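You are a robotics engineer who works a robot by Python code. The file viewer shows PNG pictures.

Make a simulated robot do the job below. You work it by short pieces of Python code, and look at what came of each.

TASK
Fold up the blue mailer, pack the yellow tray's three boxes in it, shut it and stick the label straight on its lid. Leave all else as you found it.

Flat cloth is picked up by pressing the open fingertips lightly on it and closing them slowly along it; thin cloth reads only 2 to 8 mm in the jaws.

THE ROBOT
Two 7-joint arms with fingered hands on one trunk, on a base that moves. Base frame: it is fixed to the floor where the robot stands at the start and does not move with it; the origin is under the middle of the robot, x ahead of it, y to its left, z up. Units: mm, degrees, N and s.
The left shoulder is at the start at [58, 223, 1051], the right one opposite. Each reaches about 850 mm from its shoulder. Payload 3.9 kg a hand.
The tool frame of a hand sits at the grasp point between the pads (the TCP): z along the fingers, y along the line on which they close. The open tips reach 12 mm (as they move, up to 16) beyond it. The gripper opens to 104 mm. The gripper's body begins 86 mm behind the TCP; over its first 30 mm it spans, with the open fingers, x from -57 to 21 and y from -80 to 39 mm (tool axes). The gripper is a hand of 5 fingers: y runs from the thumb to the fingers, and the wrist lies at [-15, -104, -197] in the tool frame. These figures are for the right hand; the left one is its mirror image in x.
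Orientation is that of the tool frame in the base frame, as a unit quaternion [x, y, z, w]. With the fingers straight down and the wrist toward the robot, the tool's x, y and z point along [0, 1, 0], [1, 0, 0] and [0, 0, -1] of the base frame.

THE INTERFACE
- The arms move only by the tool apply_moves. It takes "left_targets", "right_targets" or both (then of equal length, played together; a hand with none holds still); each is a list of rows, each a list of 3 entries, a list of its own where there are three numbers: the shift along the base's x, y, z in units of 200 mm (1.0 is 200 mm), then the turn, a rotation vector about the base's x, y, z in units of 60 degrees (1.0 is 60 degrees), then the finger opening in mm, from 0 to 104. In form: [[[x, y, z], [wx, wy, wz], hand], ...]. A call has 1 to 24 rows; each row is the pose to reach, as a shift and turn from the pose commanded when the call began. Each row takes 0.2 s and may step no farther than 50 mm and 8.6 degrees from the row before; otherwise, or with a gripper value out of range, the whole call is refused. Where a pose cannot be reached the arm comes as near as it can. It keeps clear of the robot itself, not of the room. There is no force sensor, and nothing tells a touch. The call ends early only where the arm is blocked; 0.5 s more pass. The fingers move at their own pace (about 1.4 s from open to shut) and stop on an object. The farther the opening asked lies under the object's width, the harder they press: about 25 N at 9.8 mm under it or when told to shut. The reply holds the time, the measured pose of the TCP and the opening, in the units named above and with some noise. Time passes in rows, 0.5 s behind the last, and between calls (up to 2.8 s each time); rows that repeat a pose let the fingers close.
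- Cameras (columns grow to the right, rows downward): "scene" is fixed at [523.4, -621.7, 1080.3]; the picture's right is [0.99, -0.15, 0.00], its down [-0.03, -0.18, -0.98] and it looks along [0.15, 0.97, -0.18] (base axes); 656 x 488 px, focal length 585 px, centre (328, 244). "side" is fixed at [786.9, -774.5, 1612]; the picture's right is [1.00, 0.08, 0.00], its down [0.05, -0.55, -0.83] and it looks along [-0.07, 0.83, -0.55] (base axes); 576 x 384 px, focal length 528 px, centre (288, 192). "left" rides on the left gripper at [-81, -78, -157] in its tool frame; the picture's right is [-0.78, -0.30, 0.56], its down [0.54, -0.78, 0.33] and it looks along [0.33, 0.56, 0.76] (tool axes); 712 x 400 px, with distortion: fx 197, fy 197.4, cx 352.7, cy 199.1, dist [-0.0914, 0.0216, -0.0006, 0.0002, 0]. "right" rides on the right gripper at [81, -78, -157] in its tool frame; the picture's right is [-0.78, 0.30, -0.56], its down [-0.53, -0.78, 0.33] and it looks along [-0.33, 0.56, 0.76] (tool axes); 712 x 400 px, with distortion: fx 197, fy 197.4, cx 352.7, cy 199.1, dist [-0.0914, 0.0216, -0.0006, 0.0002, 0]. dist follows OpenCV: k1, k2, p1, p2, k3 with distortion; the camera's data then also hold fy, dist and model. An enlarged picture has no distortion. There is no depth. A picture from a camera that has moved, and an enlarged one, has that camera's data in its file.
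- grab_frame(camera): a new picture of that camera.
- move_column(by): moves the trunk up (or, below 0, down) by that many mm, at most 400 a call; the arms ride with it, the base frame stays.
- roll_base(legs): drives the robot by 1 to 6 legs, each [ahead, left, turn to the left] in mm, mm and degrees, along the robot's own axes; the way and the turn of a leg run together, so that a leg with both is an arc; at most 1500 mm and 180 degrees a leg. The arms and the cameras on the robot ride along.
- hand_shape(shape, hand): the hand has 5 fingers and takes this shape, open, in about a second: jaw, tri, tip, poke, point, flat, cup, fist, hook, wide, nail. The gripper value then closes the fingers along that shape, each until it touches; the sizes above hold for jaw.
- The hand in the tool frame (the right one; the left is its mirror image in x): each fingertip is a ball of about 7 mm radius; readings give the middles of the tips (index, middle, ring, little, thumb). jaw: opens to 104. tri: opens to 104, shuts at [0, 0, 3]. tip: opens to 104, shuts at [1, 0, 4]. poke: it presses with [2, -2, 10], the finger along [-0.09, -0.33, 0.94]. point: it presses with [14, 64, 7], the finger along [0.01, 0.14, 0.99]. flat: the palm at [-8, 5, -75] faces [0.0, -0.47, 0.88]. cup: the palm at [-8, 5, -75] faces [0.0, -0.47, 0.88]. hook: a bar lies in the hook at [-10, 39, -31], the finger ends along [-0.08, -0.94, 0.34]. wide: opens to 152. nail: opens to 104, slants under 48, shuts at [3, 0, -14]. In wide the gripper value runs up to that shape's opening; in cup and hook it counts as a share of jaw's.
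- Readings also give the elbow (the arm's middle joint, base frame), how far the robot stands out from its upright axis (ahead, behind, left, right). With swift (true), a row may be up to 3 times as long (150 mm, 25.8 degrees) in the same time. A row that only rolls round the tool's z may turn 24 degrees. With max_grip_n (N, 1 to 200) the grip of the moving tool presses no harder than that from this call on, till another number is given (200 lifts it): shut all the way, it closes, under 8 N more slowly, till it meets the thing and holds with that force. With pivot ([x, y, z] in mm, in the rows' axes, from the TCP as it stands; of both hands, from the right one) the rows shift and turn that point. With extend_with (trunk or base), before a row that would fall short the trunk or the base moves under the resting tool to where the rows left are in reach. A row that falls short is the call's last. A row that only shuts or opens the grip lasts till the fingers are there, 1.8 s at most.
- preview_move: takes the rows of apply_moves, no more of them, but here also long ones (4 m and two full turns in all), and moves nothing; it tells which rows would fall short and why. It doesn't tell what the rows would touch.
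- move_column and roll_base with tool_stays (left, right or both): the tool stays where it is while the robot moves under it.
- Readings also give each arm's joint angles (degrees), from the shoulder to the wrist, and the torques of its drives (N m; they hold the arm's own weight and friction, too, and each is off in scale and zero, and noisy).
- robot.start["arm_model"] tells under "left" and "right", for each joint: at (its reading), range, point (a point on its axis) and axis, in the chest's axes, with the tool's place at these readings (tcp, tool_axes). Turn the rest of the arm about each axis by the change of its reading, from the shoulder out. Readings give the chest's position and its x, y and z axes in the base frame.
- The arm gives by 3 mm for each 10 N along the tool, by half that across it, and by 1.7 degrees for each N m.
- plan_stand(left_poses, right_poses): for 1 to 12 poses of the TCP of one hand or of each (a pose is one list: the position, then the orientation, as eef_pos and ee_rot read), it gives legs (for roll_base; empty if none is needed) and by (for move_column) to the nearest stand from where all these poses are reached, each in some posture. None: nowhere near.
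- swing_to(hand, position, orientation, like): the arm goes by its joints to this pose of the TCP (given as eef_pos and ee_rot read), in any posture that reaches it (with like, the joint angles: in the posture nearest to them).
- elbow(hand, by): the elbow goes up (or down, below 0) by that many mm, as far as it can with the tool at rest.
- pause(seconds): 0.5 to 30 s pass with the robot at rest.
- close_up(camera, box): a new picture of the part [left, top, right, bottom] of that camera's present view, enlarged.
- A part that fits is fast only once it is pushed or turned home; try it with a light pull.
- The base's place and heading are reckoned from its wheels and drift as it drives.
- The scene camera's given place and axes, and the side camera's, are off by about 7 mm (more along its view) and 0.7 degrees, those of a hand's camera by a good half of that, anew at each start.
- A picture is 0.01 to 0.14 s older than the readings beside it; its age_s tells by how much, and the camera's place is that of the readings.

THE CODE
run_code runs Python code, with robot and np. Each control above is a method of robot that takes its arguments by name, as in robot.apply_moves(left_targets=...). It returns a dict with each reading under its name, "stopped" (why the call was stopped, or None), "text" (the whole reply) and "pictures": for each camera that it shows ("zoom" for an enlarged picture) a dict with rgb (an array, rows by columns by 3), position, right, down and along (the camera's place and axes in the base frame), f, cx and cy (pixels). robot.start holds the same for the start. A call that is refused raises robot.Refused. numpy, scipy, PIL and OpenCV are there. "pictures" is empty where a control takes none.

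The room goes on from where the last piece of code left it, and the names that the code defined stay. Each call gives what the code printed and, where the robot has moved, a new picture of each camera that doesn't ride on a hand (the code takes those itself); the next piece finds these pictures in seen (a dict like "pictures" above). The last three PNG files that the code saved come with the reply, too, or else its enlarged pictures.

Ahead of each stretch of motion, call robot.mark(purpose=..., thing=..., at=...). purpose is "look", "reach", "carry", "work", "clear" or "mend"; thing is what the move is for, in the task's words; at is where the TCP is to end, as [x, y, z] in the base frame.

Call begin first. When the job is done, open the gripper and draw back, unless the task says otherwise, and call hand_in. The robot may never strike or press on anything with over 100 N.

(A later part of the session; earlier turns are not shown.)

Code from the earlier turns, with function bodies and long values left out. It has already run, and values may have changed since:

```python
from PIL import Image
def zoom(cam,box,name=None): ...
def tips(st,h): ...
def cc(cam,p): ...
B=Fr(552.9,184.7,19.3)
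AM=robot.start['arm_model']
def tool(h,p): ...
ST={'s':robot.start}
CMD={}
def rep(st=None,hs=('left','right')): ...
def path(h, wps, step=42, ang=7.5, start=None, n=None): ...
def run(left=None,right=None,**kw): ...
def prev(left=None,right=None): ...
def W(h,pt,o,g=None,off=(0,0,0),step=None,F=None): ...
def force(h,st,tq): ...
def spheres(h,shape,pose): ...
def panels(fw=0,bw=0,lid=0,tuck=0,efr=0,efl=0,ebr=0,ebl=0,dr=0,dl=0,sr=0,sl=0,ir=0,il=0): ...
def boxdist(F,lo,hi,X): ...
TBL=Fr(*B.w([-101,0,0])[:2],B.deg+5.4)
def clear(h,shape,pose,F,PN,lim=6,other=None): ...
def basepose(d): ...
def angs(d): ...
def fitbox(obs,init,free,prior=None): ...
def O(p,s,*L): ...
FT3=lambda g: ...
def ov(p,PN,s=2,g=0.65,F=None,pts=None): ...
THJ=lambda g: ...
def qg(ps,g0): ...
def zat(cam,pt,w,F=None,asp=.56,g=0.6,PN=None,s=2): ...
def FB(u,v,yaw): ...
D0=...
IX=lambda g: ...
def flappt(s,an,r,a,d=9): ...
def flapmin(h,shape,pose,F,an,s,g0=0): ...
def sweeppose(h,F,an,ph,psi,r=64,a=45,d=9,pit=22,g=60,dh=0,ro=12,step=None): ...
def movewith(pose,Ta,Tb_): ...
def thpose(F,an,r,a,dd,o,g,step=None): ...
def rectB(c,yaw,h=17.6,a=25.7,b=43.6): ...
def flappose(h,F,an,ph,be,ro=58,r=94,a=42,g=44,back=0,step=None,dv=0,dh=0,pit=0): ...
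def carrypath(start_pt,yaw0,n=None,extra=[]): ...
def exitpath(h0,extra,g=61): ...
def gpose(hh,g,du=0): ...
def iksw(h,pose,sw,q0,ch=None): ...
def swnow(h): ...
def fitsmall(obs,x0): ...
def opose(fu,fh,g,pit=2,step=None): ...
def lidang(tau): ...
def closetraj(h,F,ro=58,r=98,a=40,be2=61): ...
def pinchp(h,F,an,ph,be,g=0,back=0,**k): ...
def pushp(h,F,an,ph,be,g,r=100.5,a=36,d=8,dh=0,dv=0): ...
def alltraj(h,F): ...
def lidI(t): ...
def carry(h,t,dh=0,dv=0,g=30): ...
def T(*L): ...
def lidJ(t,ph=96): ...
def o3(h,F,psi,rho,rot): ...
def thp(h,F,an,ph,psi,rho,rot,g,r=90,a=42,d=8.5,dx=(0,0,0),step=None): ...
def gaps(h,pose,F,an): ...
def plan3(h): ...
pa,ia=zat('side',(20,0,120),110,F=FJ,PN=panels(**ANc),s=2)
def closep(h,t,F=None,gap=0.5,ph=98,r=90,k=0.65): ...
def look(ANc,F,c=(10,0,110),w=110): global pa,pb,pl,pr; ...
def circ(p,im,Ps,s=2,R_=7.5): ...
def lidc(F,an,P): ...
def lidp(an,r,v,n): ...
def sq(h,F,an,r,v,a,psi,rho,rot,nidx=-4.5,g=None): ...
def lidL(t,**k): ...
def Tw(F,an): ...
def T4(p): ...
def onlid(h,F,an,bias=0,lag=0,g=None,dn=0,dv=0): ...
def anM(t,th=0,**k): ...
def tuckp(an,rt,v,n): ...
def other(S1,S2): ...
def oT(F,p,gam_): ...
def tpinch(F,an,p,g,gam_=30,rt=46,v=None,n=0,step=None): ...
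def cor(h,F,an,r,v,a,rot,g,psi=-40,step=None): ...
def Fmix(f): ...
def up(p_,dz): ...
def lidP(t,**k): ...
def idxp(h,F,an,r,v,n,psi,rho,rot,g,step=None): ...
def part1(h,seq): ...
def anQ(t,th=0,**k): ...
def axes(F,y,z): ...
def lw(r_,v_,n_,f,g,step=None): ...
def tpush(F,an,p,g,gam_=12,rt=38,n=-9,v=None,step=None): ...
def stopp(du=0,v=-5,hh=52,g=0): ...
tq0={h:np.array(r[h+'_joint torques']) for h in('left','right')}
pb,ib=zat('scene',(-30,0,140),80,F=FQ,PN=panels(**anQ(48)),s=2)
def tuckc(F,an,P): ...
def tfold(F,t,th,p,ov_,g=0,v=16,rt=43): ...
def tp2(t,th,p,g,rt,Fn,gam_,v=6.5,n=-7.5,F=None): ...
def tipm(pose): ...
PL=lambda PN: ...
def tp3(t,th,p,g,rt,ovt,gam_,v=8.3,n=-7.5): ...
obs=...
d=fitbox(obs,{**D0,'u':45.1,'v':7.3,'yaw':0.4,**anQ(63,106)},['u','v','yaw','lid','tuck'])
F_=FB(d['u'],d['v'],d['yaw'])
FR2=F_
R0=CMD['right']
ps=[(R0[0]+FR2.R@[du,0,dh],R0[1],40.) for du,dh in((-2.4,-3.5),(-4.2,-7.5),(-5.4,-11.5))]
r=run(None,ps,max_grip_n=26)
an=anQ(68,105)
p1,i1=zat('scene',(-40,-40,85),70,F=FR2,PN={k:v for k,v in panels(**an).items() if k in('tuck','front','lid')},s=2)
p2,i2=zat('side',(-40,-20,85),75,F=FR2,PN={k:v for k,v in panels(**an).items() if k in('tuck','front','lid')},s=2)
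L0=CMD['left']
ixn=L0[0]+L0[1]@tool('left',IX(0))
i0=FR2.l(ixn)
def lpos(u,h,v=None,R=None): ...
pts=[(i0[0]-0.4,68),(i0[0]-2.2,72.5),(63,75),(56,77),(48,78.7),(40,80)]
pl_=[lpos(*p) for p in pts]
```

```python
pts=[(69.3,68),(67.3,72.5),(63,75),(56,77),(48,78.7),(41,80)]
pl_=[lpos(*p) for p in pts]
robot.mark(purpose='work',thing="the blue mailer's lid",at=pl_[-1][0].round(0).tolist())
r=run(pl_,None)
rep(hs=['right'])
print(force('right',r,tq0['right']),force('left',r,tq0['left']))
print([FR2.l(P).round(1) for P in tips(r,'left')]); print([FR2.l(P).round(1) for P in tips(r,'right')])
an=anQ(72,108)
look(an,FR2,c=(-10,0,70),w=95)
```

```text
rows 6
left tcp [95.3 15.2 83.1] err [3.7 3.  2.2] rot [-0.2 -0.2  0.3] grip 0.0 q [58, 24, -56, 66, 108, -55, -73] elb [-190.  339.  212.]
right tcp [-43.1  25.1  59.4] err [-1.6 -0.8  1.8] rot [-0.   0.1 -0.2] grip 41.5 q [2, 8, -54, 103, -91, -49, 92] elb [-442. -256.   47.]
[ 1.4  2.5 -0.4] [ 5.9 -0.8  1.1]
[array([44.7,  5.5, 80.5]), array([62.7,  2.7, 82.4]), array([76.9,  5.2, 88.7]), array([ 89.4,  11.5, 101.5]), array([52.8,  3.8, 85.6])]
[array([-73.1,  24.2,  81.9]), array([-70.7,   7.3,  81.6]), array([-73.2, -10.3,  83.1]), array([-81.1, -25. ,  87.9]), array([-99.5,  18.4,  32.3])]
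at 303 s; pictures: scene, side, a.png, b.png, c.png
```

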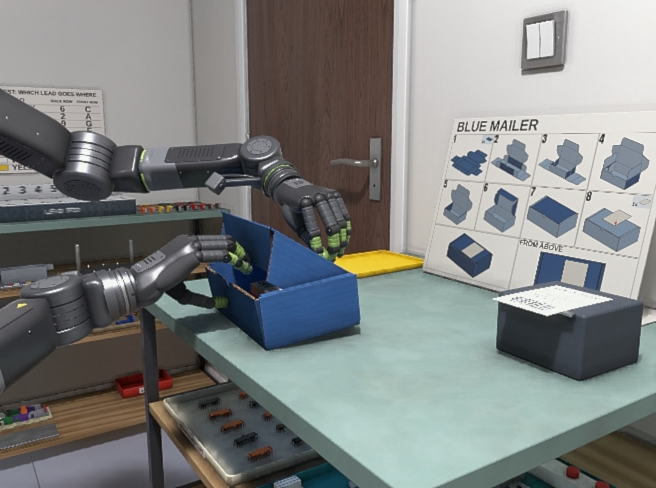

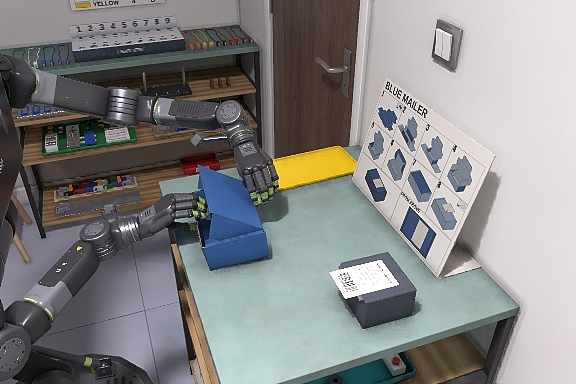

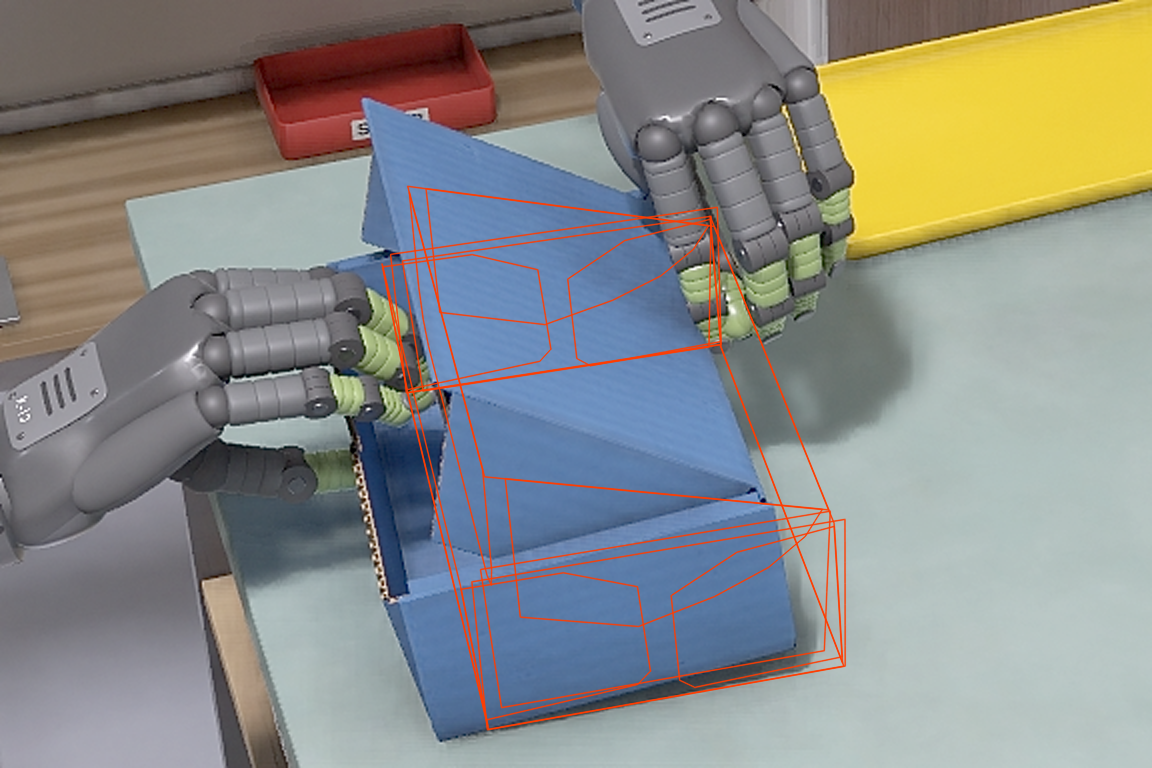

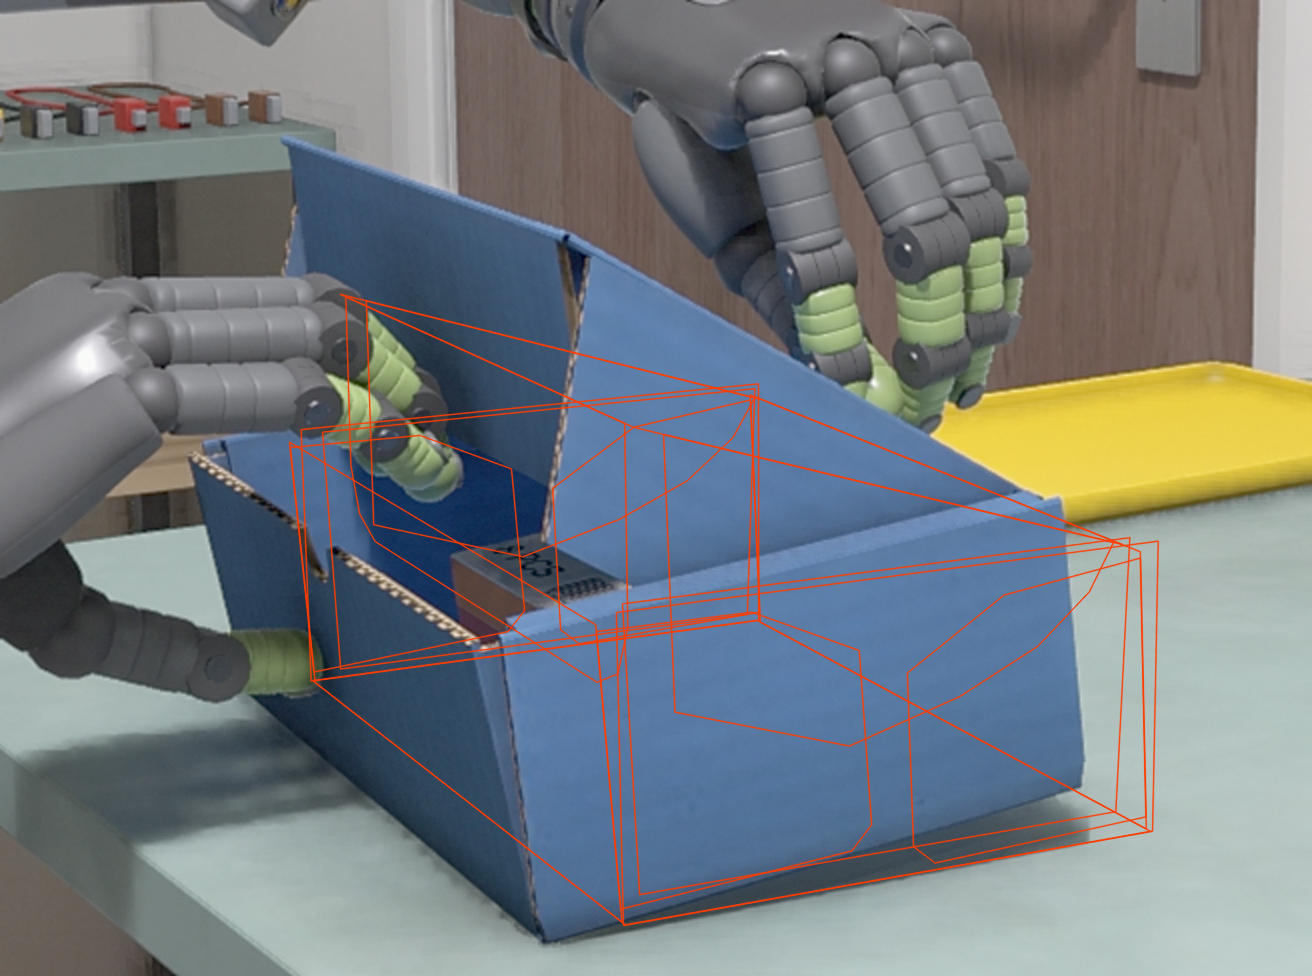

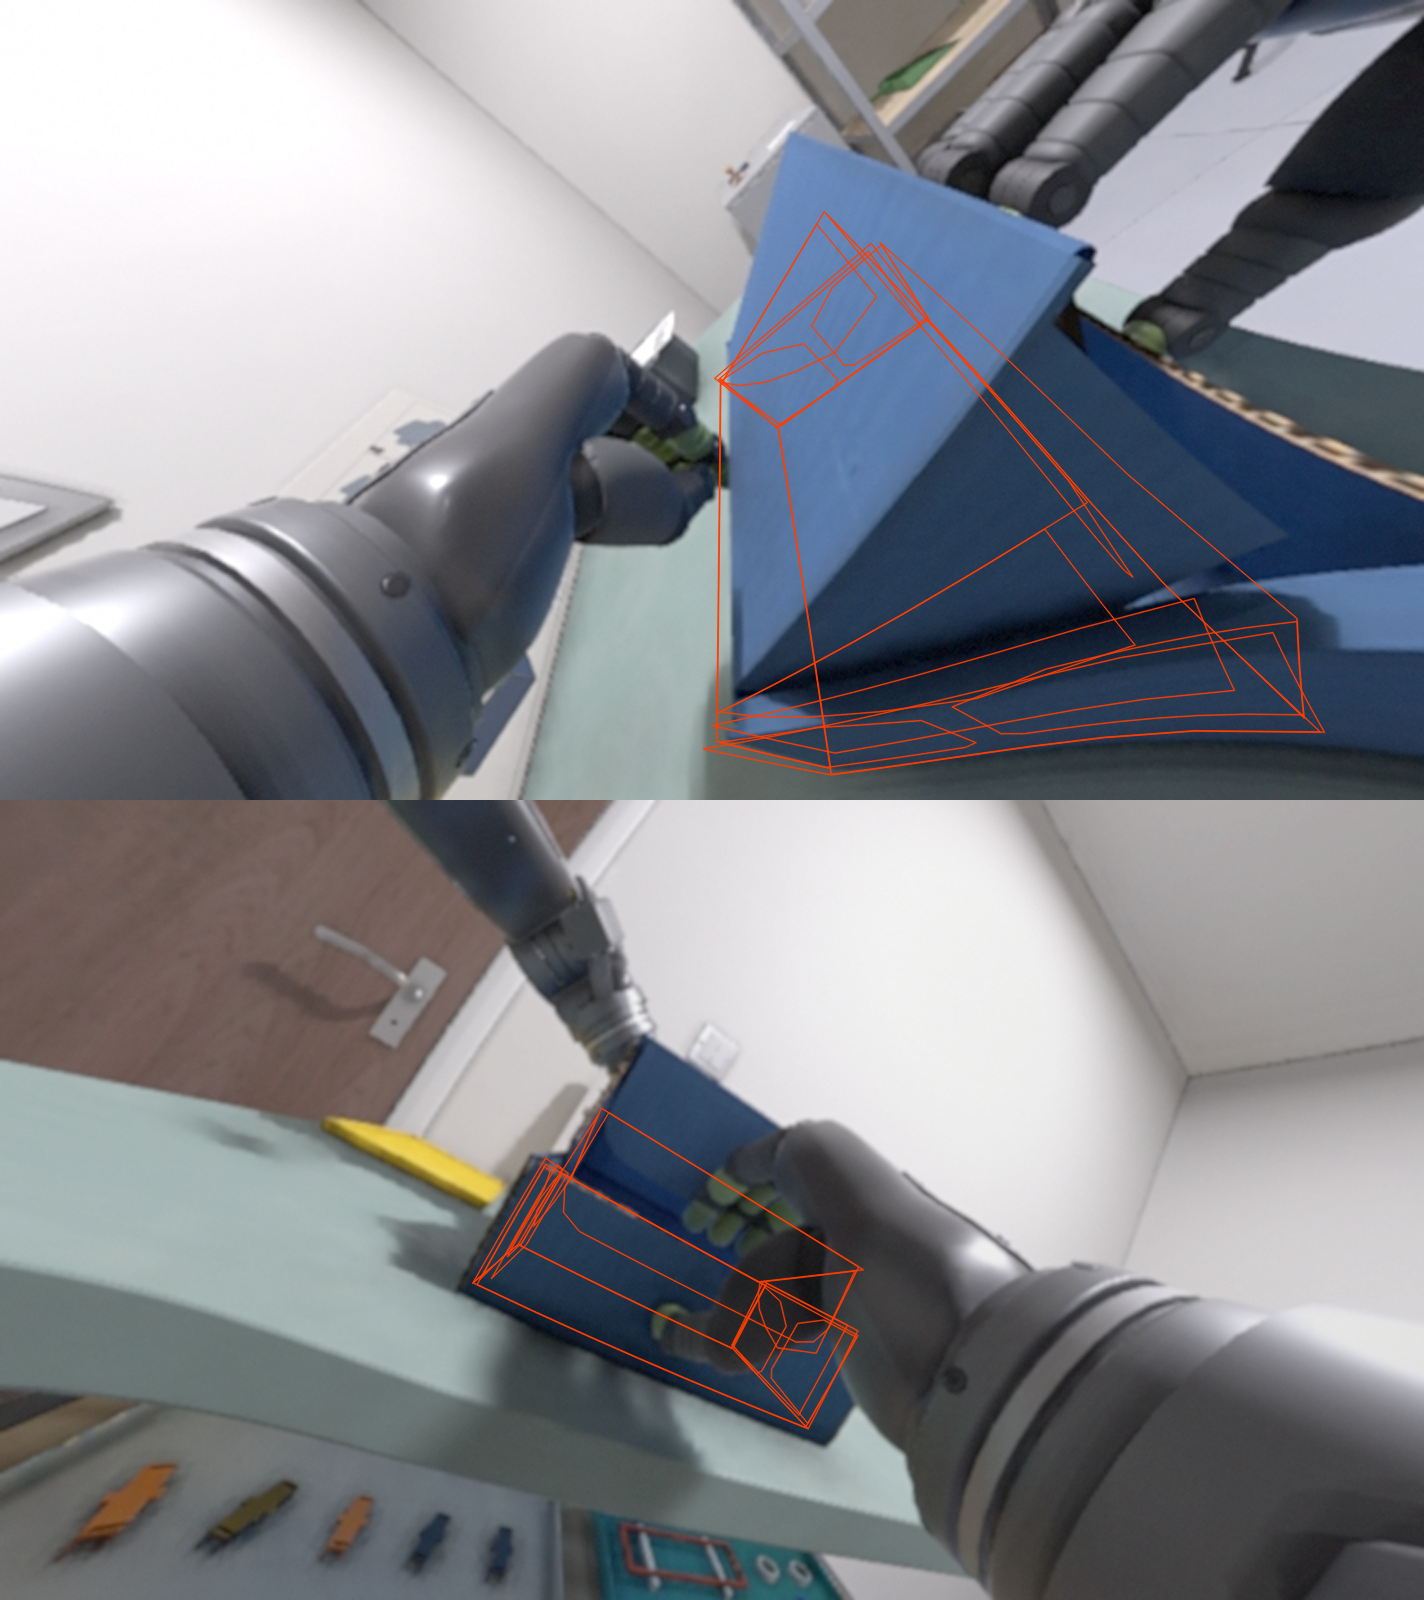

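```python
obs=O(pb,2,(542,942,'outr',(-67.5,-107.5,0)),(1083,786,'outr',(67.5,-107.5,0)),(1061,499,'outr',(68,-177.5,0)),(568,232,'lid',(264.5,-97.5,0)),(284,138,'lid',(264.5,97.5,0)),(545,540,'dustr',(237,-156,1.5)),(190,455,'front',(-134.5,105.5,0)))
obs+=O(pa,2,(441,741,'outr',(-67.5,-107.5,0)),(795,646,'outr',(67.5,-107.5,0)),(775,506,'outr',(68,-177.5,0)),(364,98,'lid',(264.5,97.5,0)),(443,390,'lid',(264.5,-97.5,0)),(434,540,'dustr',(237,-156,1.5)),(363,242,'dustl',(237,156,1.5)))
d=fitbox(obs,{**D0,'u':25,'v':7.3,'yaw':0.4,'h':5,'pitch':-4,**anQ(55,128)},['u','v','h','yaw','pitch','roll','lid'])
Tb=basepose(d)
def PNw(d): 
    Tb=basepose(d); return {k:(v@Tb[:3,:3].T+Tb[:3,3]) for k,v in panels(**angs(d)).items()}
for th in(120,128,136): print(th,FR2.l(B.w(PNw({**d,'tuck':th})['tuck'][[0,3]])).round(1).tolist())
P_=PNw(d); print({k:FR2.l(B.w(P_[k])).round(1).tolist() for k in('floor','front','back')})
p1,i1=zat('scene',B.l(FR2.w((-60,0,90))),60,F=B,PN={k:v for k,v in P_.items() if k in('tuck','front','lid')},s=2); Image.fromarray(i1).save('a.png')
p2,i2=zat('side',B.l(FR2.w((50,0,80))),35,F=B,PN={k:v for k,v in P_.items() if k in('back','lid')},s=2); Image.fromarray(i2).save('b.png')
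p3=cc('left',zoom('left',[310,180,410,260])); Image.fromarray(ov(p3,{k:v for k,v in P_.items() if k in('back','lid')},s=2,F=B)).save('c.png')
```

```text
{'u': 26.8, 'v': 8.2, 'h': 6.7, 'yaw': 0.6, 'pitch': -6.0, 'roll': 0.1, 'lid': 50.4} res [0.9 0.6 0.5 1.8 0.9 1.6 0.3 1.3 0.5 1.3 0.5 2.5 0.8 1.9]
120 [[-72.4, -92.6, 149.6], [-74.0, -74.6, 87.2]]
128 [[-72.4, -92.6, 149.6], [-65.3, -74.6, 87.6]]
136 [[-72.4, -92.6, 149.6], [-56.7, -74.6, 89.2]]
{'floor': [[-85.1, -107.0, 1.1], [48.2, -106.8, 15.0], [47.8, 108.2, 15.2], [-85.5, 108.0, 1.3]], 'front': [[-85.1, -105.0, 1.1], [-97.1, -105.1, 67.5], [-97.4, 105.9, 67.7], [-85.5, 106.0, 1.3]], 'back': [[48.1, -104.8, 15.0], [38.5, -104.9, 81.9], [38.2, 106.1, 82.1], [47.8, 106.2, 15.2]]}
at 303 s; pictures: a.png, b.png, c.png
```

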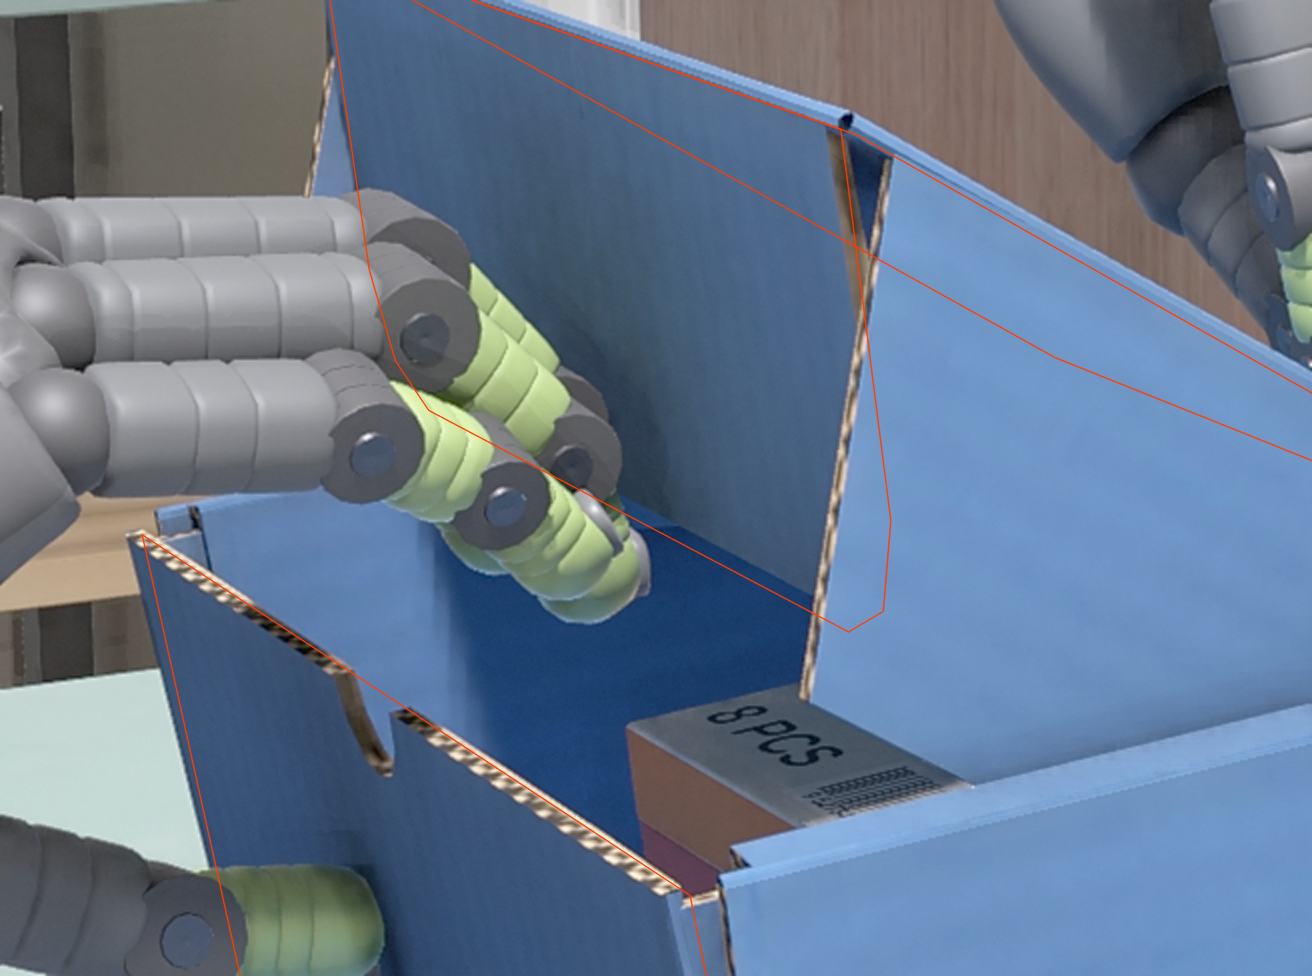

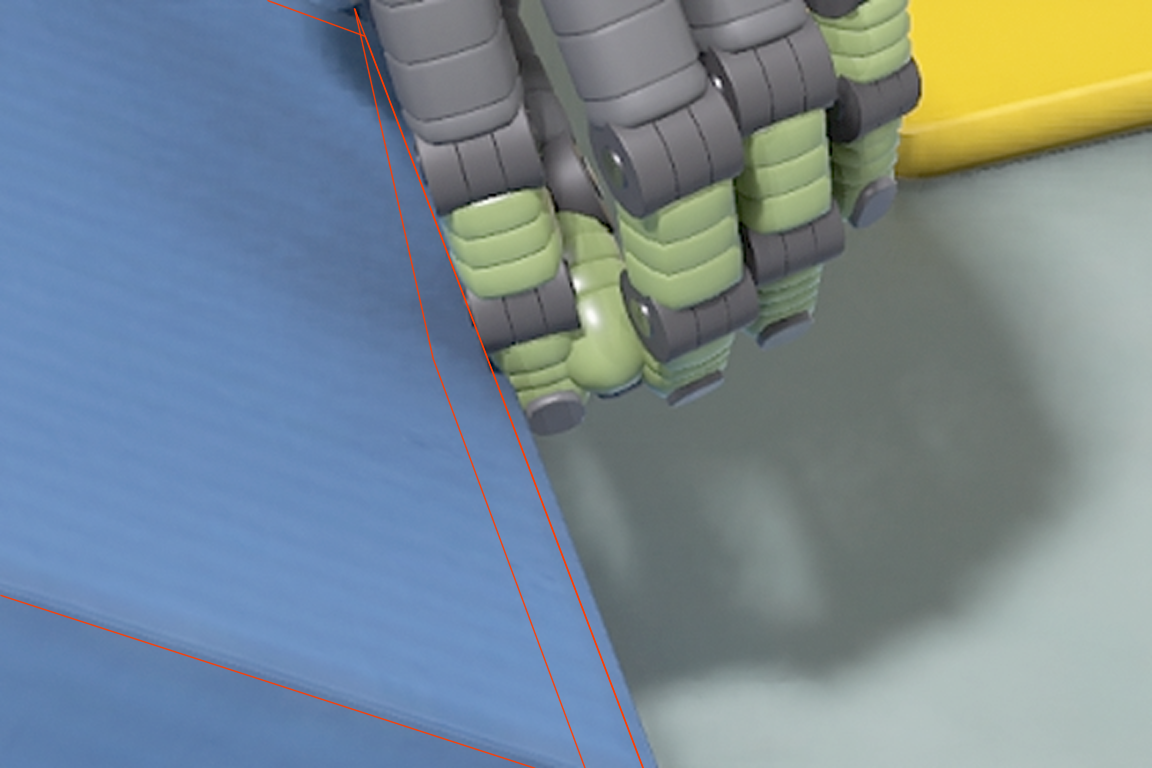

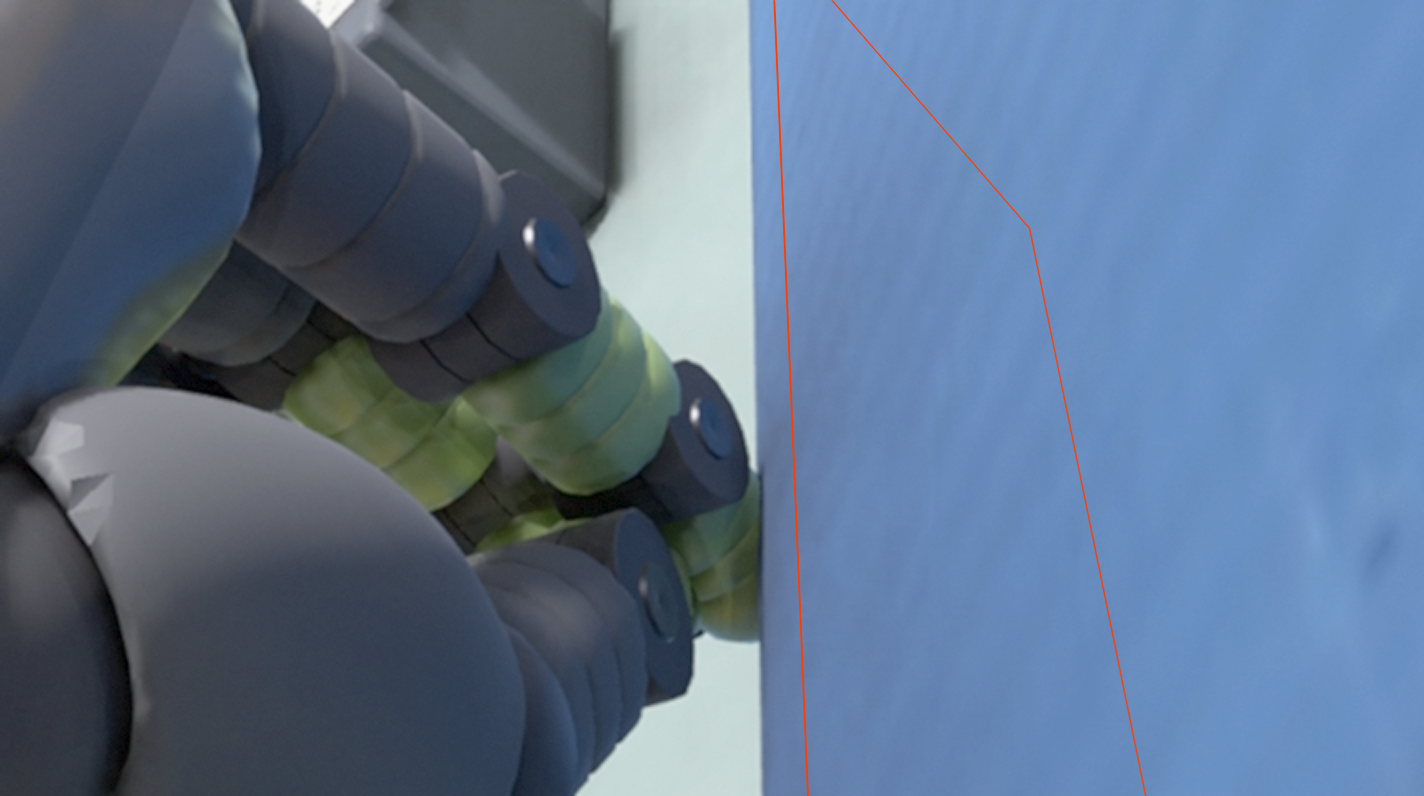

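```python
FR3=FB(27.2,7.8,0.55)
print(AM['right']['range'])
def cg(F,t,th,g,rt=32,nf=9,nt=9,v=6,gam_=7,p=None):
    # thumb ball on the tuck, finger balls nf over the lid; returns pose, pitch
    an=anQ(t,th); T_=tuckp(an,rt,v,-nt)
    def mk(p): return W('right',T_,oT(F,p,gam_),g,THJ(g),F=F)
    if p is None:
        ps_=np.linspace(-10,80,901); e=[abs(-lidc(F,an,tipm(mk(x))[1])[2]-nf) for x in ps_[::10]]; p0=ps_[::10][int(np.argmin(e))]
        xs=np.linspace(p0-1,p0+1,21); p=xs[int(np.argmin([abs(-lidc(F,an,tipm(mk(x))[1])[2]-nf) for x in xs]))]
    return mk(p),p
SL=spheres('left','wide',(FR2.w([50.5,i0[1],64.5])-L0[1]@tool('left',IX(0)),L0[1],0))
for t,th,g,rt,nf in[(50,65,44,35,20),(51,85,44,33,16),(54,108,44,31,9),(62,108,44,31,8),(70,108,44,31,8)]:
    w,p=cg(FR3,t,th,g,rt,nf); an=anQ(t,th)
    print(t,th,'p',round(p,1),'fing',lidc(FR3,an,tipm(w)[1]).round(1),'thumb',FR3.l(tipm(w)[4]).round(1),gaps('right',w,FR3,an),'L',other(spheres('right','jaw',w),SL))
```

```text
[[-66.0, 170.0], [-23.0, 147.0], [-147.0, 147.0], [2.0, 144.0], [-164.0, 164.0], [-115.0, 115.0], [-172.0, 172.0]]
50 65 p 17.4 fing [118.4  -4.7 -20. ] thumb [-70.5   6.1 145.3] {'index': 'lid:13.4', 'middle': 'lid:12.2', 'ring': 'lid:12.7', 'little': 'lid:20.8', 'thumb': 'tuck:0.5'} L 47
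51 85 p 18.7 fing [107.5  -4.7 -16. ] thumb [-65.8   6.1 132.7] {'index': 'lid:9.4', 'middle': 'lid:8.3', 'ring': 'lid:8.7', 'little': 'lid:16.8', 'thumb': 'tuck:0.5'} L 39
54 108 p 11.5 fing [86.7 -4.7 -9. ] thumb [-58.8   6.1 118.1] {'index': 'lid:2.6', 'middle': 'lid:1.2', 'ring': 'lid:1.8', 'little': 'lid:11.6', 'thumb': 'tuck:0.5'} L 25
62 108 p 18.2 fing [85.7 -4.7 -8. ] thumb [-64.4   6.1 100.5] {'index': 'lid:1.7', 'middle': 'lid:0.2', 'ring': 'lid:0.9', 'little': 'lid:10.8', 'thumb': 'tuck:0.5'} L 36
70 108 p 26.2 fing [85.7 -4.7 -8. ] thumb [-67.6   6.1  82.2] {'index': 'lid:1.7', 'middle': 'lid:0.2', 'ring': 'lid:0.9', 'little': 'lid:10.8', 'thumb': 'tuck:0.5'} L 47
at 303 s; pictures: none, as the robot has not moved
```

```python
def fm(u,h,p,g,v=None,gam_=7,F=None,step=None): return W('right',(u,-5 if v is None else v,h),oT(F or FR3,p,gam_),g,FT3(g),F=F or FR3,step=step)
print(FR3.l(tipm(CMD['right']+(40,))[1]))
HOV=W('right',(-79,6,158),oT(FR3,27,7),48,THJ(48),F=FR3)
wps=[fm(-75,82,62,40,v=7,step=16),fm(-105,94,58,40,v=4,step=26),fm(-119,130,48,44,v=0,step=36),fm(-100,172,36,48,v=-4),HOV]
psR=path('right',wps,ang=7)
psR=qg(psR,40)
pl_=[lpos(44,75),lpos(47.2,70),lpos(50.3,64.5)]
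R0=CMD['right']; psR=[(R0[0],R0[1],40.)]*2+psR
prev(pl_,psR)
for p in psR: 
    S=spheres('right','jaw',p); print(FR3.l(tipm(p)[1]).round(0),FR3.l(tipm(p)[4]).round(0),p[2],gaps('right',p,FR3,anQ(51,63)),'L',other(S,SL),'tbl',round(min((boxdist(TBL,(0,-360,-25),(600,300,0),x[:,:3])-x[:,3]).min() for x in S.values())))
```

```text
[-51.5   7.8  79. ]
rows 11 every row is in reach
left fingertips at the last pose, as now bent (base frame): [[640.0, 227.0, 883.0], [658.0, 231.0, 885.0], [670.0, 238.0, 891.0], [681.0, 248.0, 904.0], [647.0, 228.0, 888.0]]
right fingertips at the last pose, as now bent (base frame): [[547.0, 203.0, 1005.0], [555.0, 188.0, 1003.0], [560.0, 171.0, 1005.0], [562.0, 155.0, 1015.0], [502.0, 180.0, 980.0]]
[-52.   8.  79.] [-79.  19.  32.] 40.0 {'index': 'tuck:-2.0', 'middle': 'tuck:-2.1', 'ring': 'tuck:-0.5', 'little': 'tuck:11.2', 'thumb': 'front:2.2'} L 102 tbl 24
[-52.   8.  79.] [-79.  19.  32.] 40.0 {'index': 'tuck:-2.0', 'middle': 'tuck:-2.1', 'ring': 'tuck:-0.5', 'little': 'tuck:11.2', 'thumb': 'front:2.2'} L 102 tbl 24
[-64.   8.  80.] [-92.  19.  33.] 40 {'index': 'tuck:-1.3', 'middle': 'tuck:-0.1', 'ring': 'tuck:-0.7', 'little': 'front:11.5', 'thumb': 'front:14.6'} L 112 tbl 25
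[-80.   7.  83.] [-109.   17.   36.] 40 {'index': 'tuck:4.9', 'middle': 'tuck:4.5', 'ring': 'tuck:4.6', 'little': 'tuck:18.0'} L 117 tbl 29
[-101.    5.   91.] [-132.   15.   45.] 40 {'index': 'tuck:12.9', 'middle': 'tuck:12.5', 'ring': 'tuck:12.8', 'little': 'tuck:23.3'} L 122 tbl 38
[-115.    2.  107.] [-150.   13.   65.] 40 {'index': 'tuck:17.0', 'middle': 'tuck:15.6', 'ring': 'tuck:16.2', 'little': 'tuck:24.4'} L 124 tbl 61
[-119.   -0.  132.] [-161.   10.   91.] 44.2 {'index': 'tuck:19.5', 'middle': 'tuck:17.6', 'ring': 'tuck:18.4'} L 122 tbl 89
[-112.   -3.  156.] [-158.    8.  120.] 44.2 {} L 118 tbl 116
[-98.  -4. 173.] [-151.    7.  139.] 48.0 {} L 113 tbl 134
[-68.  -4. 181.] [-124.    6.  151.] 48.0 {} L 105 tbl 144
[-21.  -5. 184.] [-79.   6. 158.] 48.0 {'thumb': 'tuck:15.3'} L 63 tbl 150
at 303 s; pictures: scene, side
```

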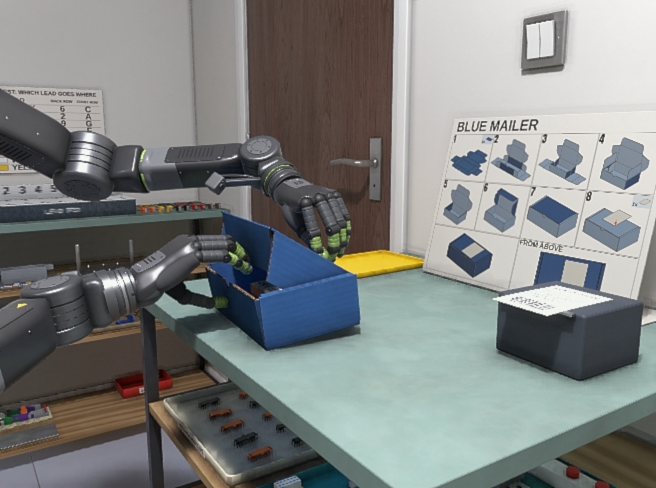

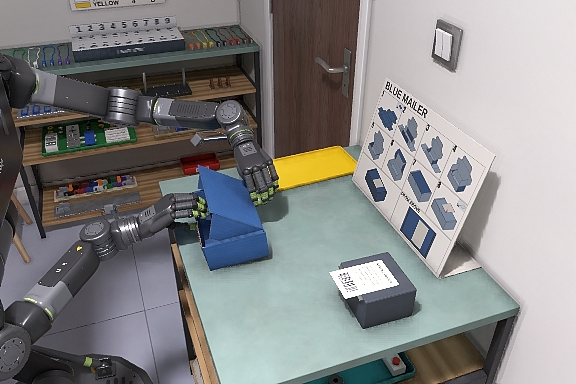

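```python
robot.mark(purpose='mend',thing="the blue mailer's lid",at=psR[-1][0].round(0).tolist())
r=run(pl_,psR,max_grip_n=26)
print(force('right',r,tq0['right']),force('left',r,tq0['left']))
print([FR3.l(P).round(1) for P in tips(r,'left')]); print([FR3.l(P).round(1) for P in tips(r,'right')])
look(anQ(51,65),FR3,c=(-15,0,105),w=110)
```

```text
rows 11
left tcp [102.9  13.3  65.1] err [ 2.1  1.1 -0.3] rot [-0.1  0.1  0. ] grip 0.0 q [58, 22, -55, 62, 109, -56, -77] elb [-187.  328.  207.]
right tcp [-24.6  12.  174.7] err [-0.4 -1.1  0.4] rot [-0.2  0.4 -0.1] grip 47.4 q [27, 0, -45, 126, -21, -92, 40] elb [-304. -216.   80.]
[-5.7 -3.5  0.7] [-1.1 -0.1  1. ]
[array([70.3,  4.2, 61.3]), array([88.4,  0.4, 64.3]), array([102.6,   2.8,  70.5]), array([115.2,   9.1,  83.3]), array([78.5,  1.6, 67.6])]
[array([-21.9,  10.8, 185.8]), array([-21.6,  -5.9, 183.9]), array([-22.3, -23.4, 186. ]), array([-25. , -38.5, 195.1]), array([-78.6,   5.1, 158.5])]
at 306 s; pictures: scene, side, a.png, b.png, c.png
```

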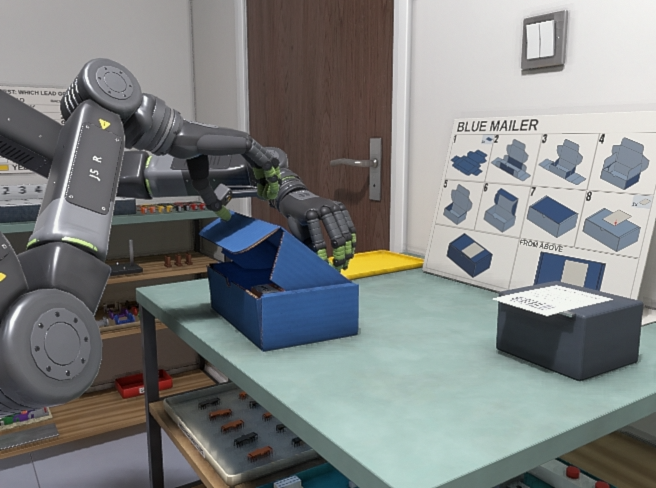

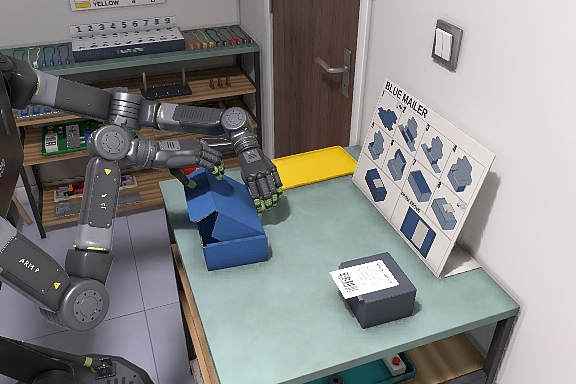

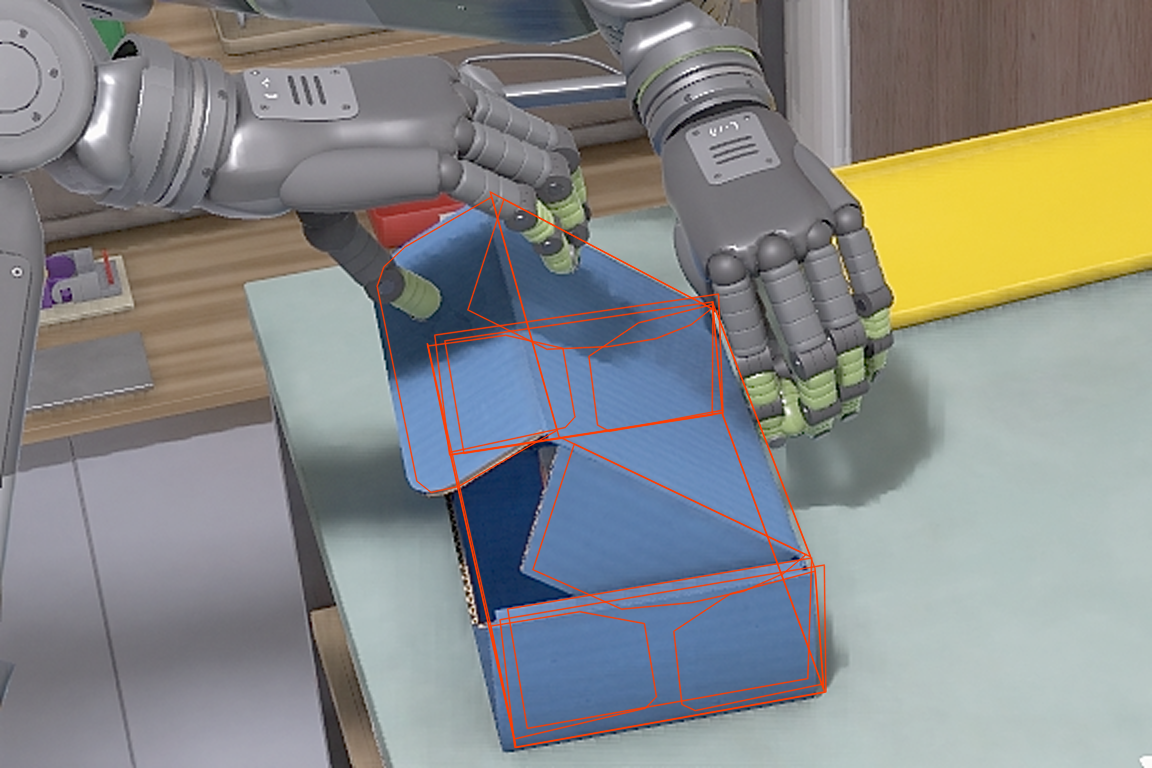

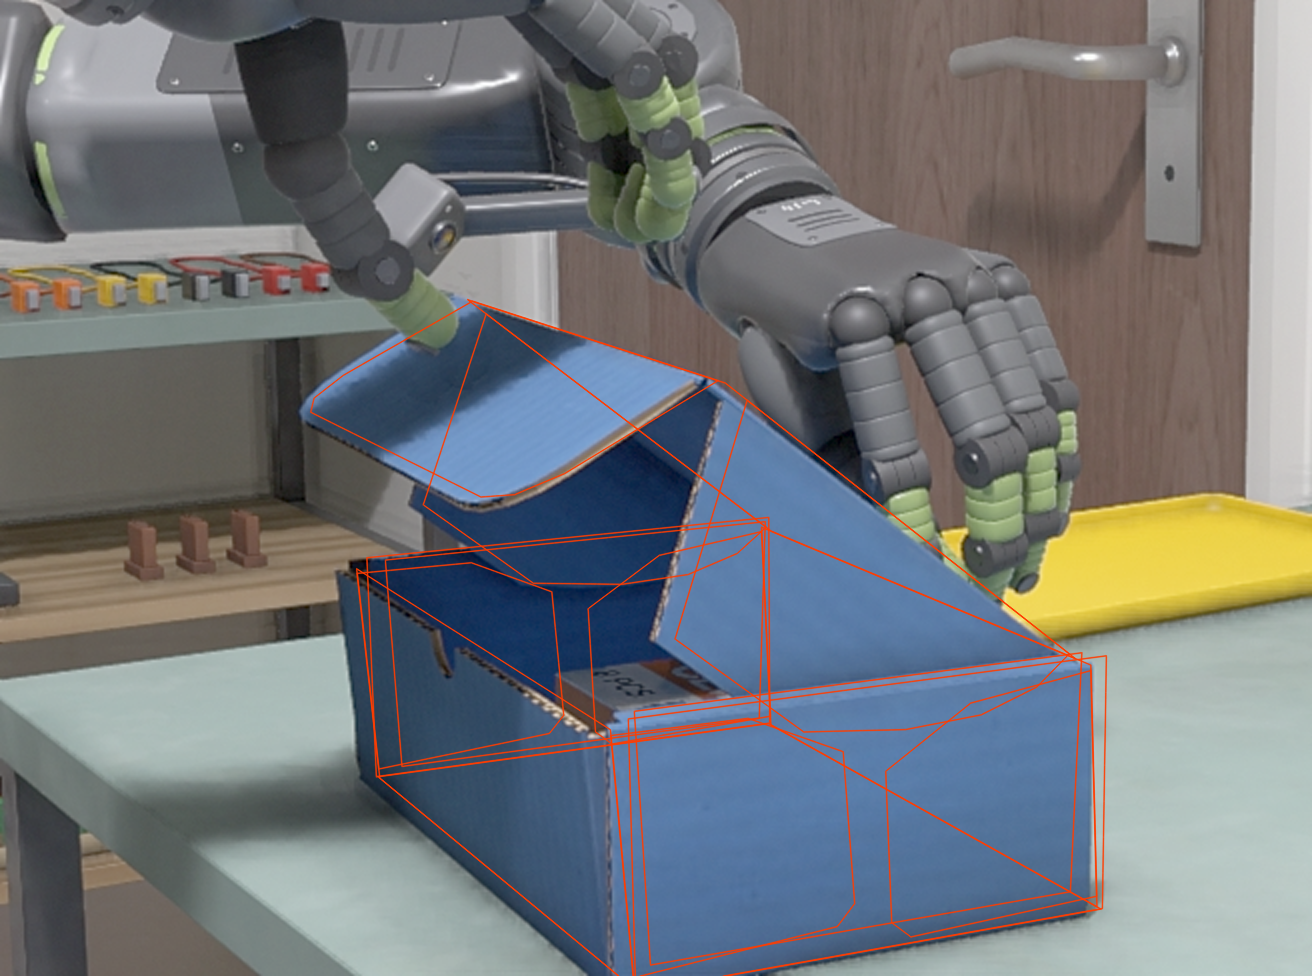

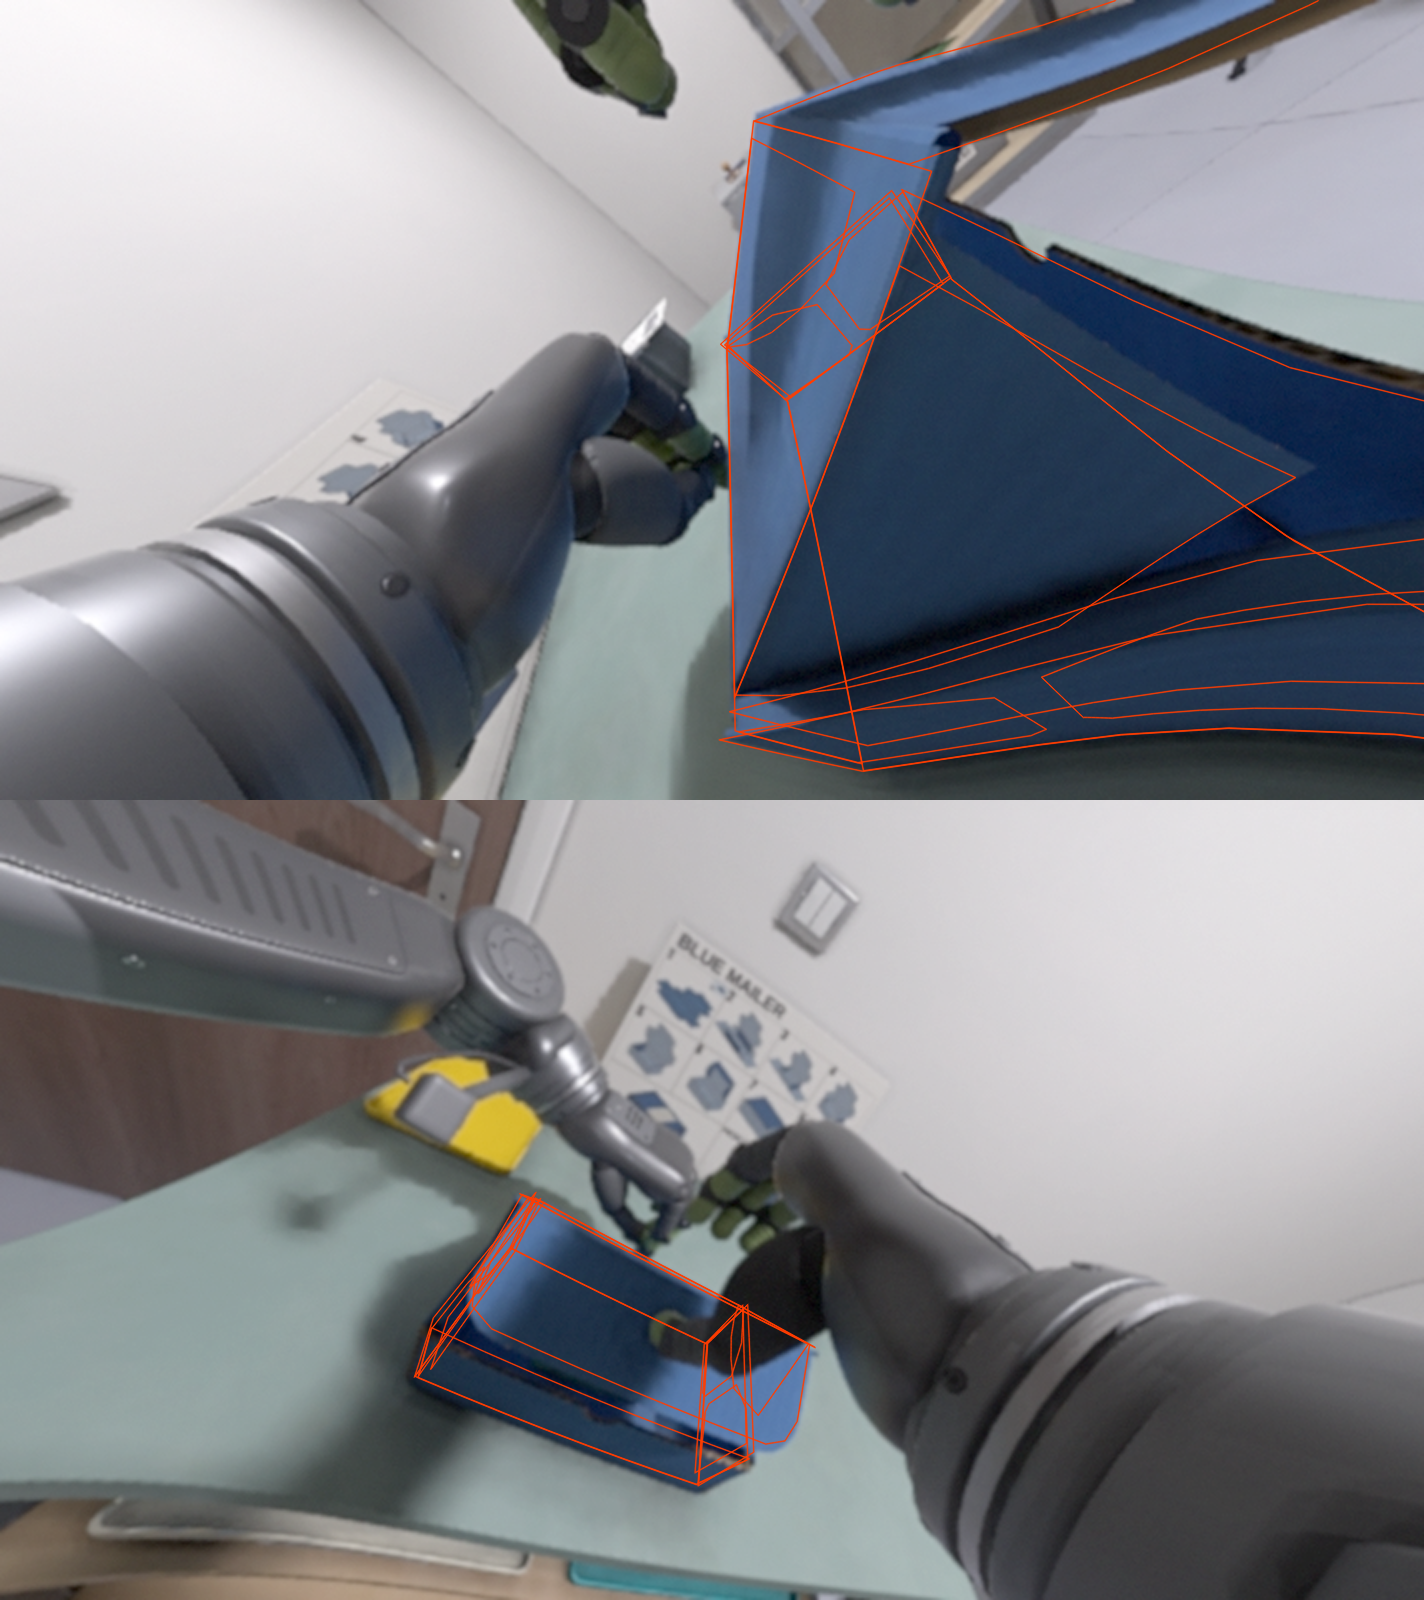

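```python
F4=FB(26,7.8,0.55)
def cg2(F,t,th,p,rt,nf,ovt,v=6,gam_=7,g=None,dh=0):
    an=anQ(t,th); T_=tuckp(an,rt,v,-9); dv=np.array([64.5,v,69])-T_; dv/=np.linalg.norm(dv)
    def mk(g,o=0): return W('right',T_+dv*o+[0,0,dh],oT(F,p,gam_),g,THJ(g),F=F)
    if g is None:
        gs=np.arange(10,80,.25); g=gs[int(np.argmin([abs(-lidc(F,an,tipm(mk(x,ovt))[1])[2]-nf) for x in gs]))]
    return mk(g,ovt)
wps=[cg2(F4,51,67,28,38,0,0,g=48),cg2(F4,52,86,30,35,0,1.5,g=46),cg2(F4,55,108,32,32,10,3)]
for w,(t,th) in zip(wps,[(51,67),(52,86),(55,108)]): print(w[2],F4.l(tipm(w)[4]).round(1),lidc(F4,anQ(t,th),tipm(w)[1]).round(1),gaps('right',w,F4,anQ(t,th)),other(spheres('right','jaw',w),spheres('left','wide',CMD['left']+(0,))))
ps=qg(path('right',wps,step=9),48)
ps[-1]=(ps[-1][0],ps[-1][1],wps[-1][2])
print([(F4.l(tipm(p)[4]).round(0)[[0,2]].tolist(),p[2]) for p in ps])
prev(None,ps)
```

```text
48 [-74.1   6.1 140.4] [125.5  -4.7 -25.2] {'index': 'lid:18.3', 'middle': 'lid:17.5', 'ring': 'lid:17.8', 'thumb': 'tuck:0.5'} 55
46 [-66.5   6.1 127.9] [114.   -4.7 -21.4] {'index': 'lid:14.4', 'middle': 'lid:13.6', 'ring': 'lid:14.0', 'little': 'lid:20.0', 'thumb': 'tuck:-0.9'} 48
32.5 [-56.9   6.1 113.9] [104.1  -4.7 -10. ] {'index': 'lid:3.1', 'middle': 'lid:2.3', 'ring': 'lid:2.6', 'little': 'lid:9.1', 'thumb': 'tuck:-2.5'} 47
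[([-76.0, 149.0], 48), ([-74.0, 142.0], 48), ([-71.0, 134.0], 48), ([-67.0, 126.0], 48), ([-61.0, 121.0], 38.8), ([-57.0, 114.0], np.float64(32.5))]
rows 6 every row is in reach
right fingertips at the last pose, as now bent (base frame): [[561.0, 208.0, 964.0], [568.0, 192.0, 962.0], [573.0, 176.0, 964.0], [575.0, 160.0, 973.0], [513.0, 184.0, 931.0]]
at 306 s; pictures: scene, side
```

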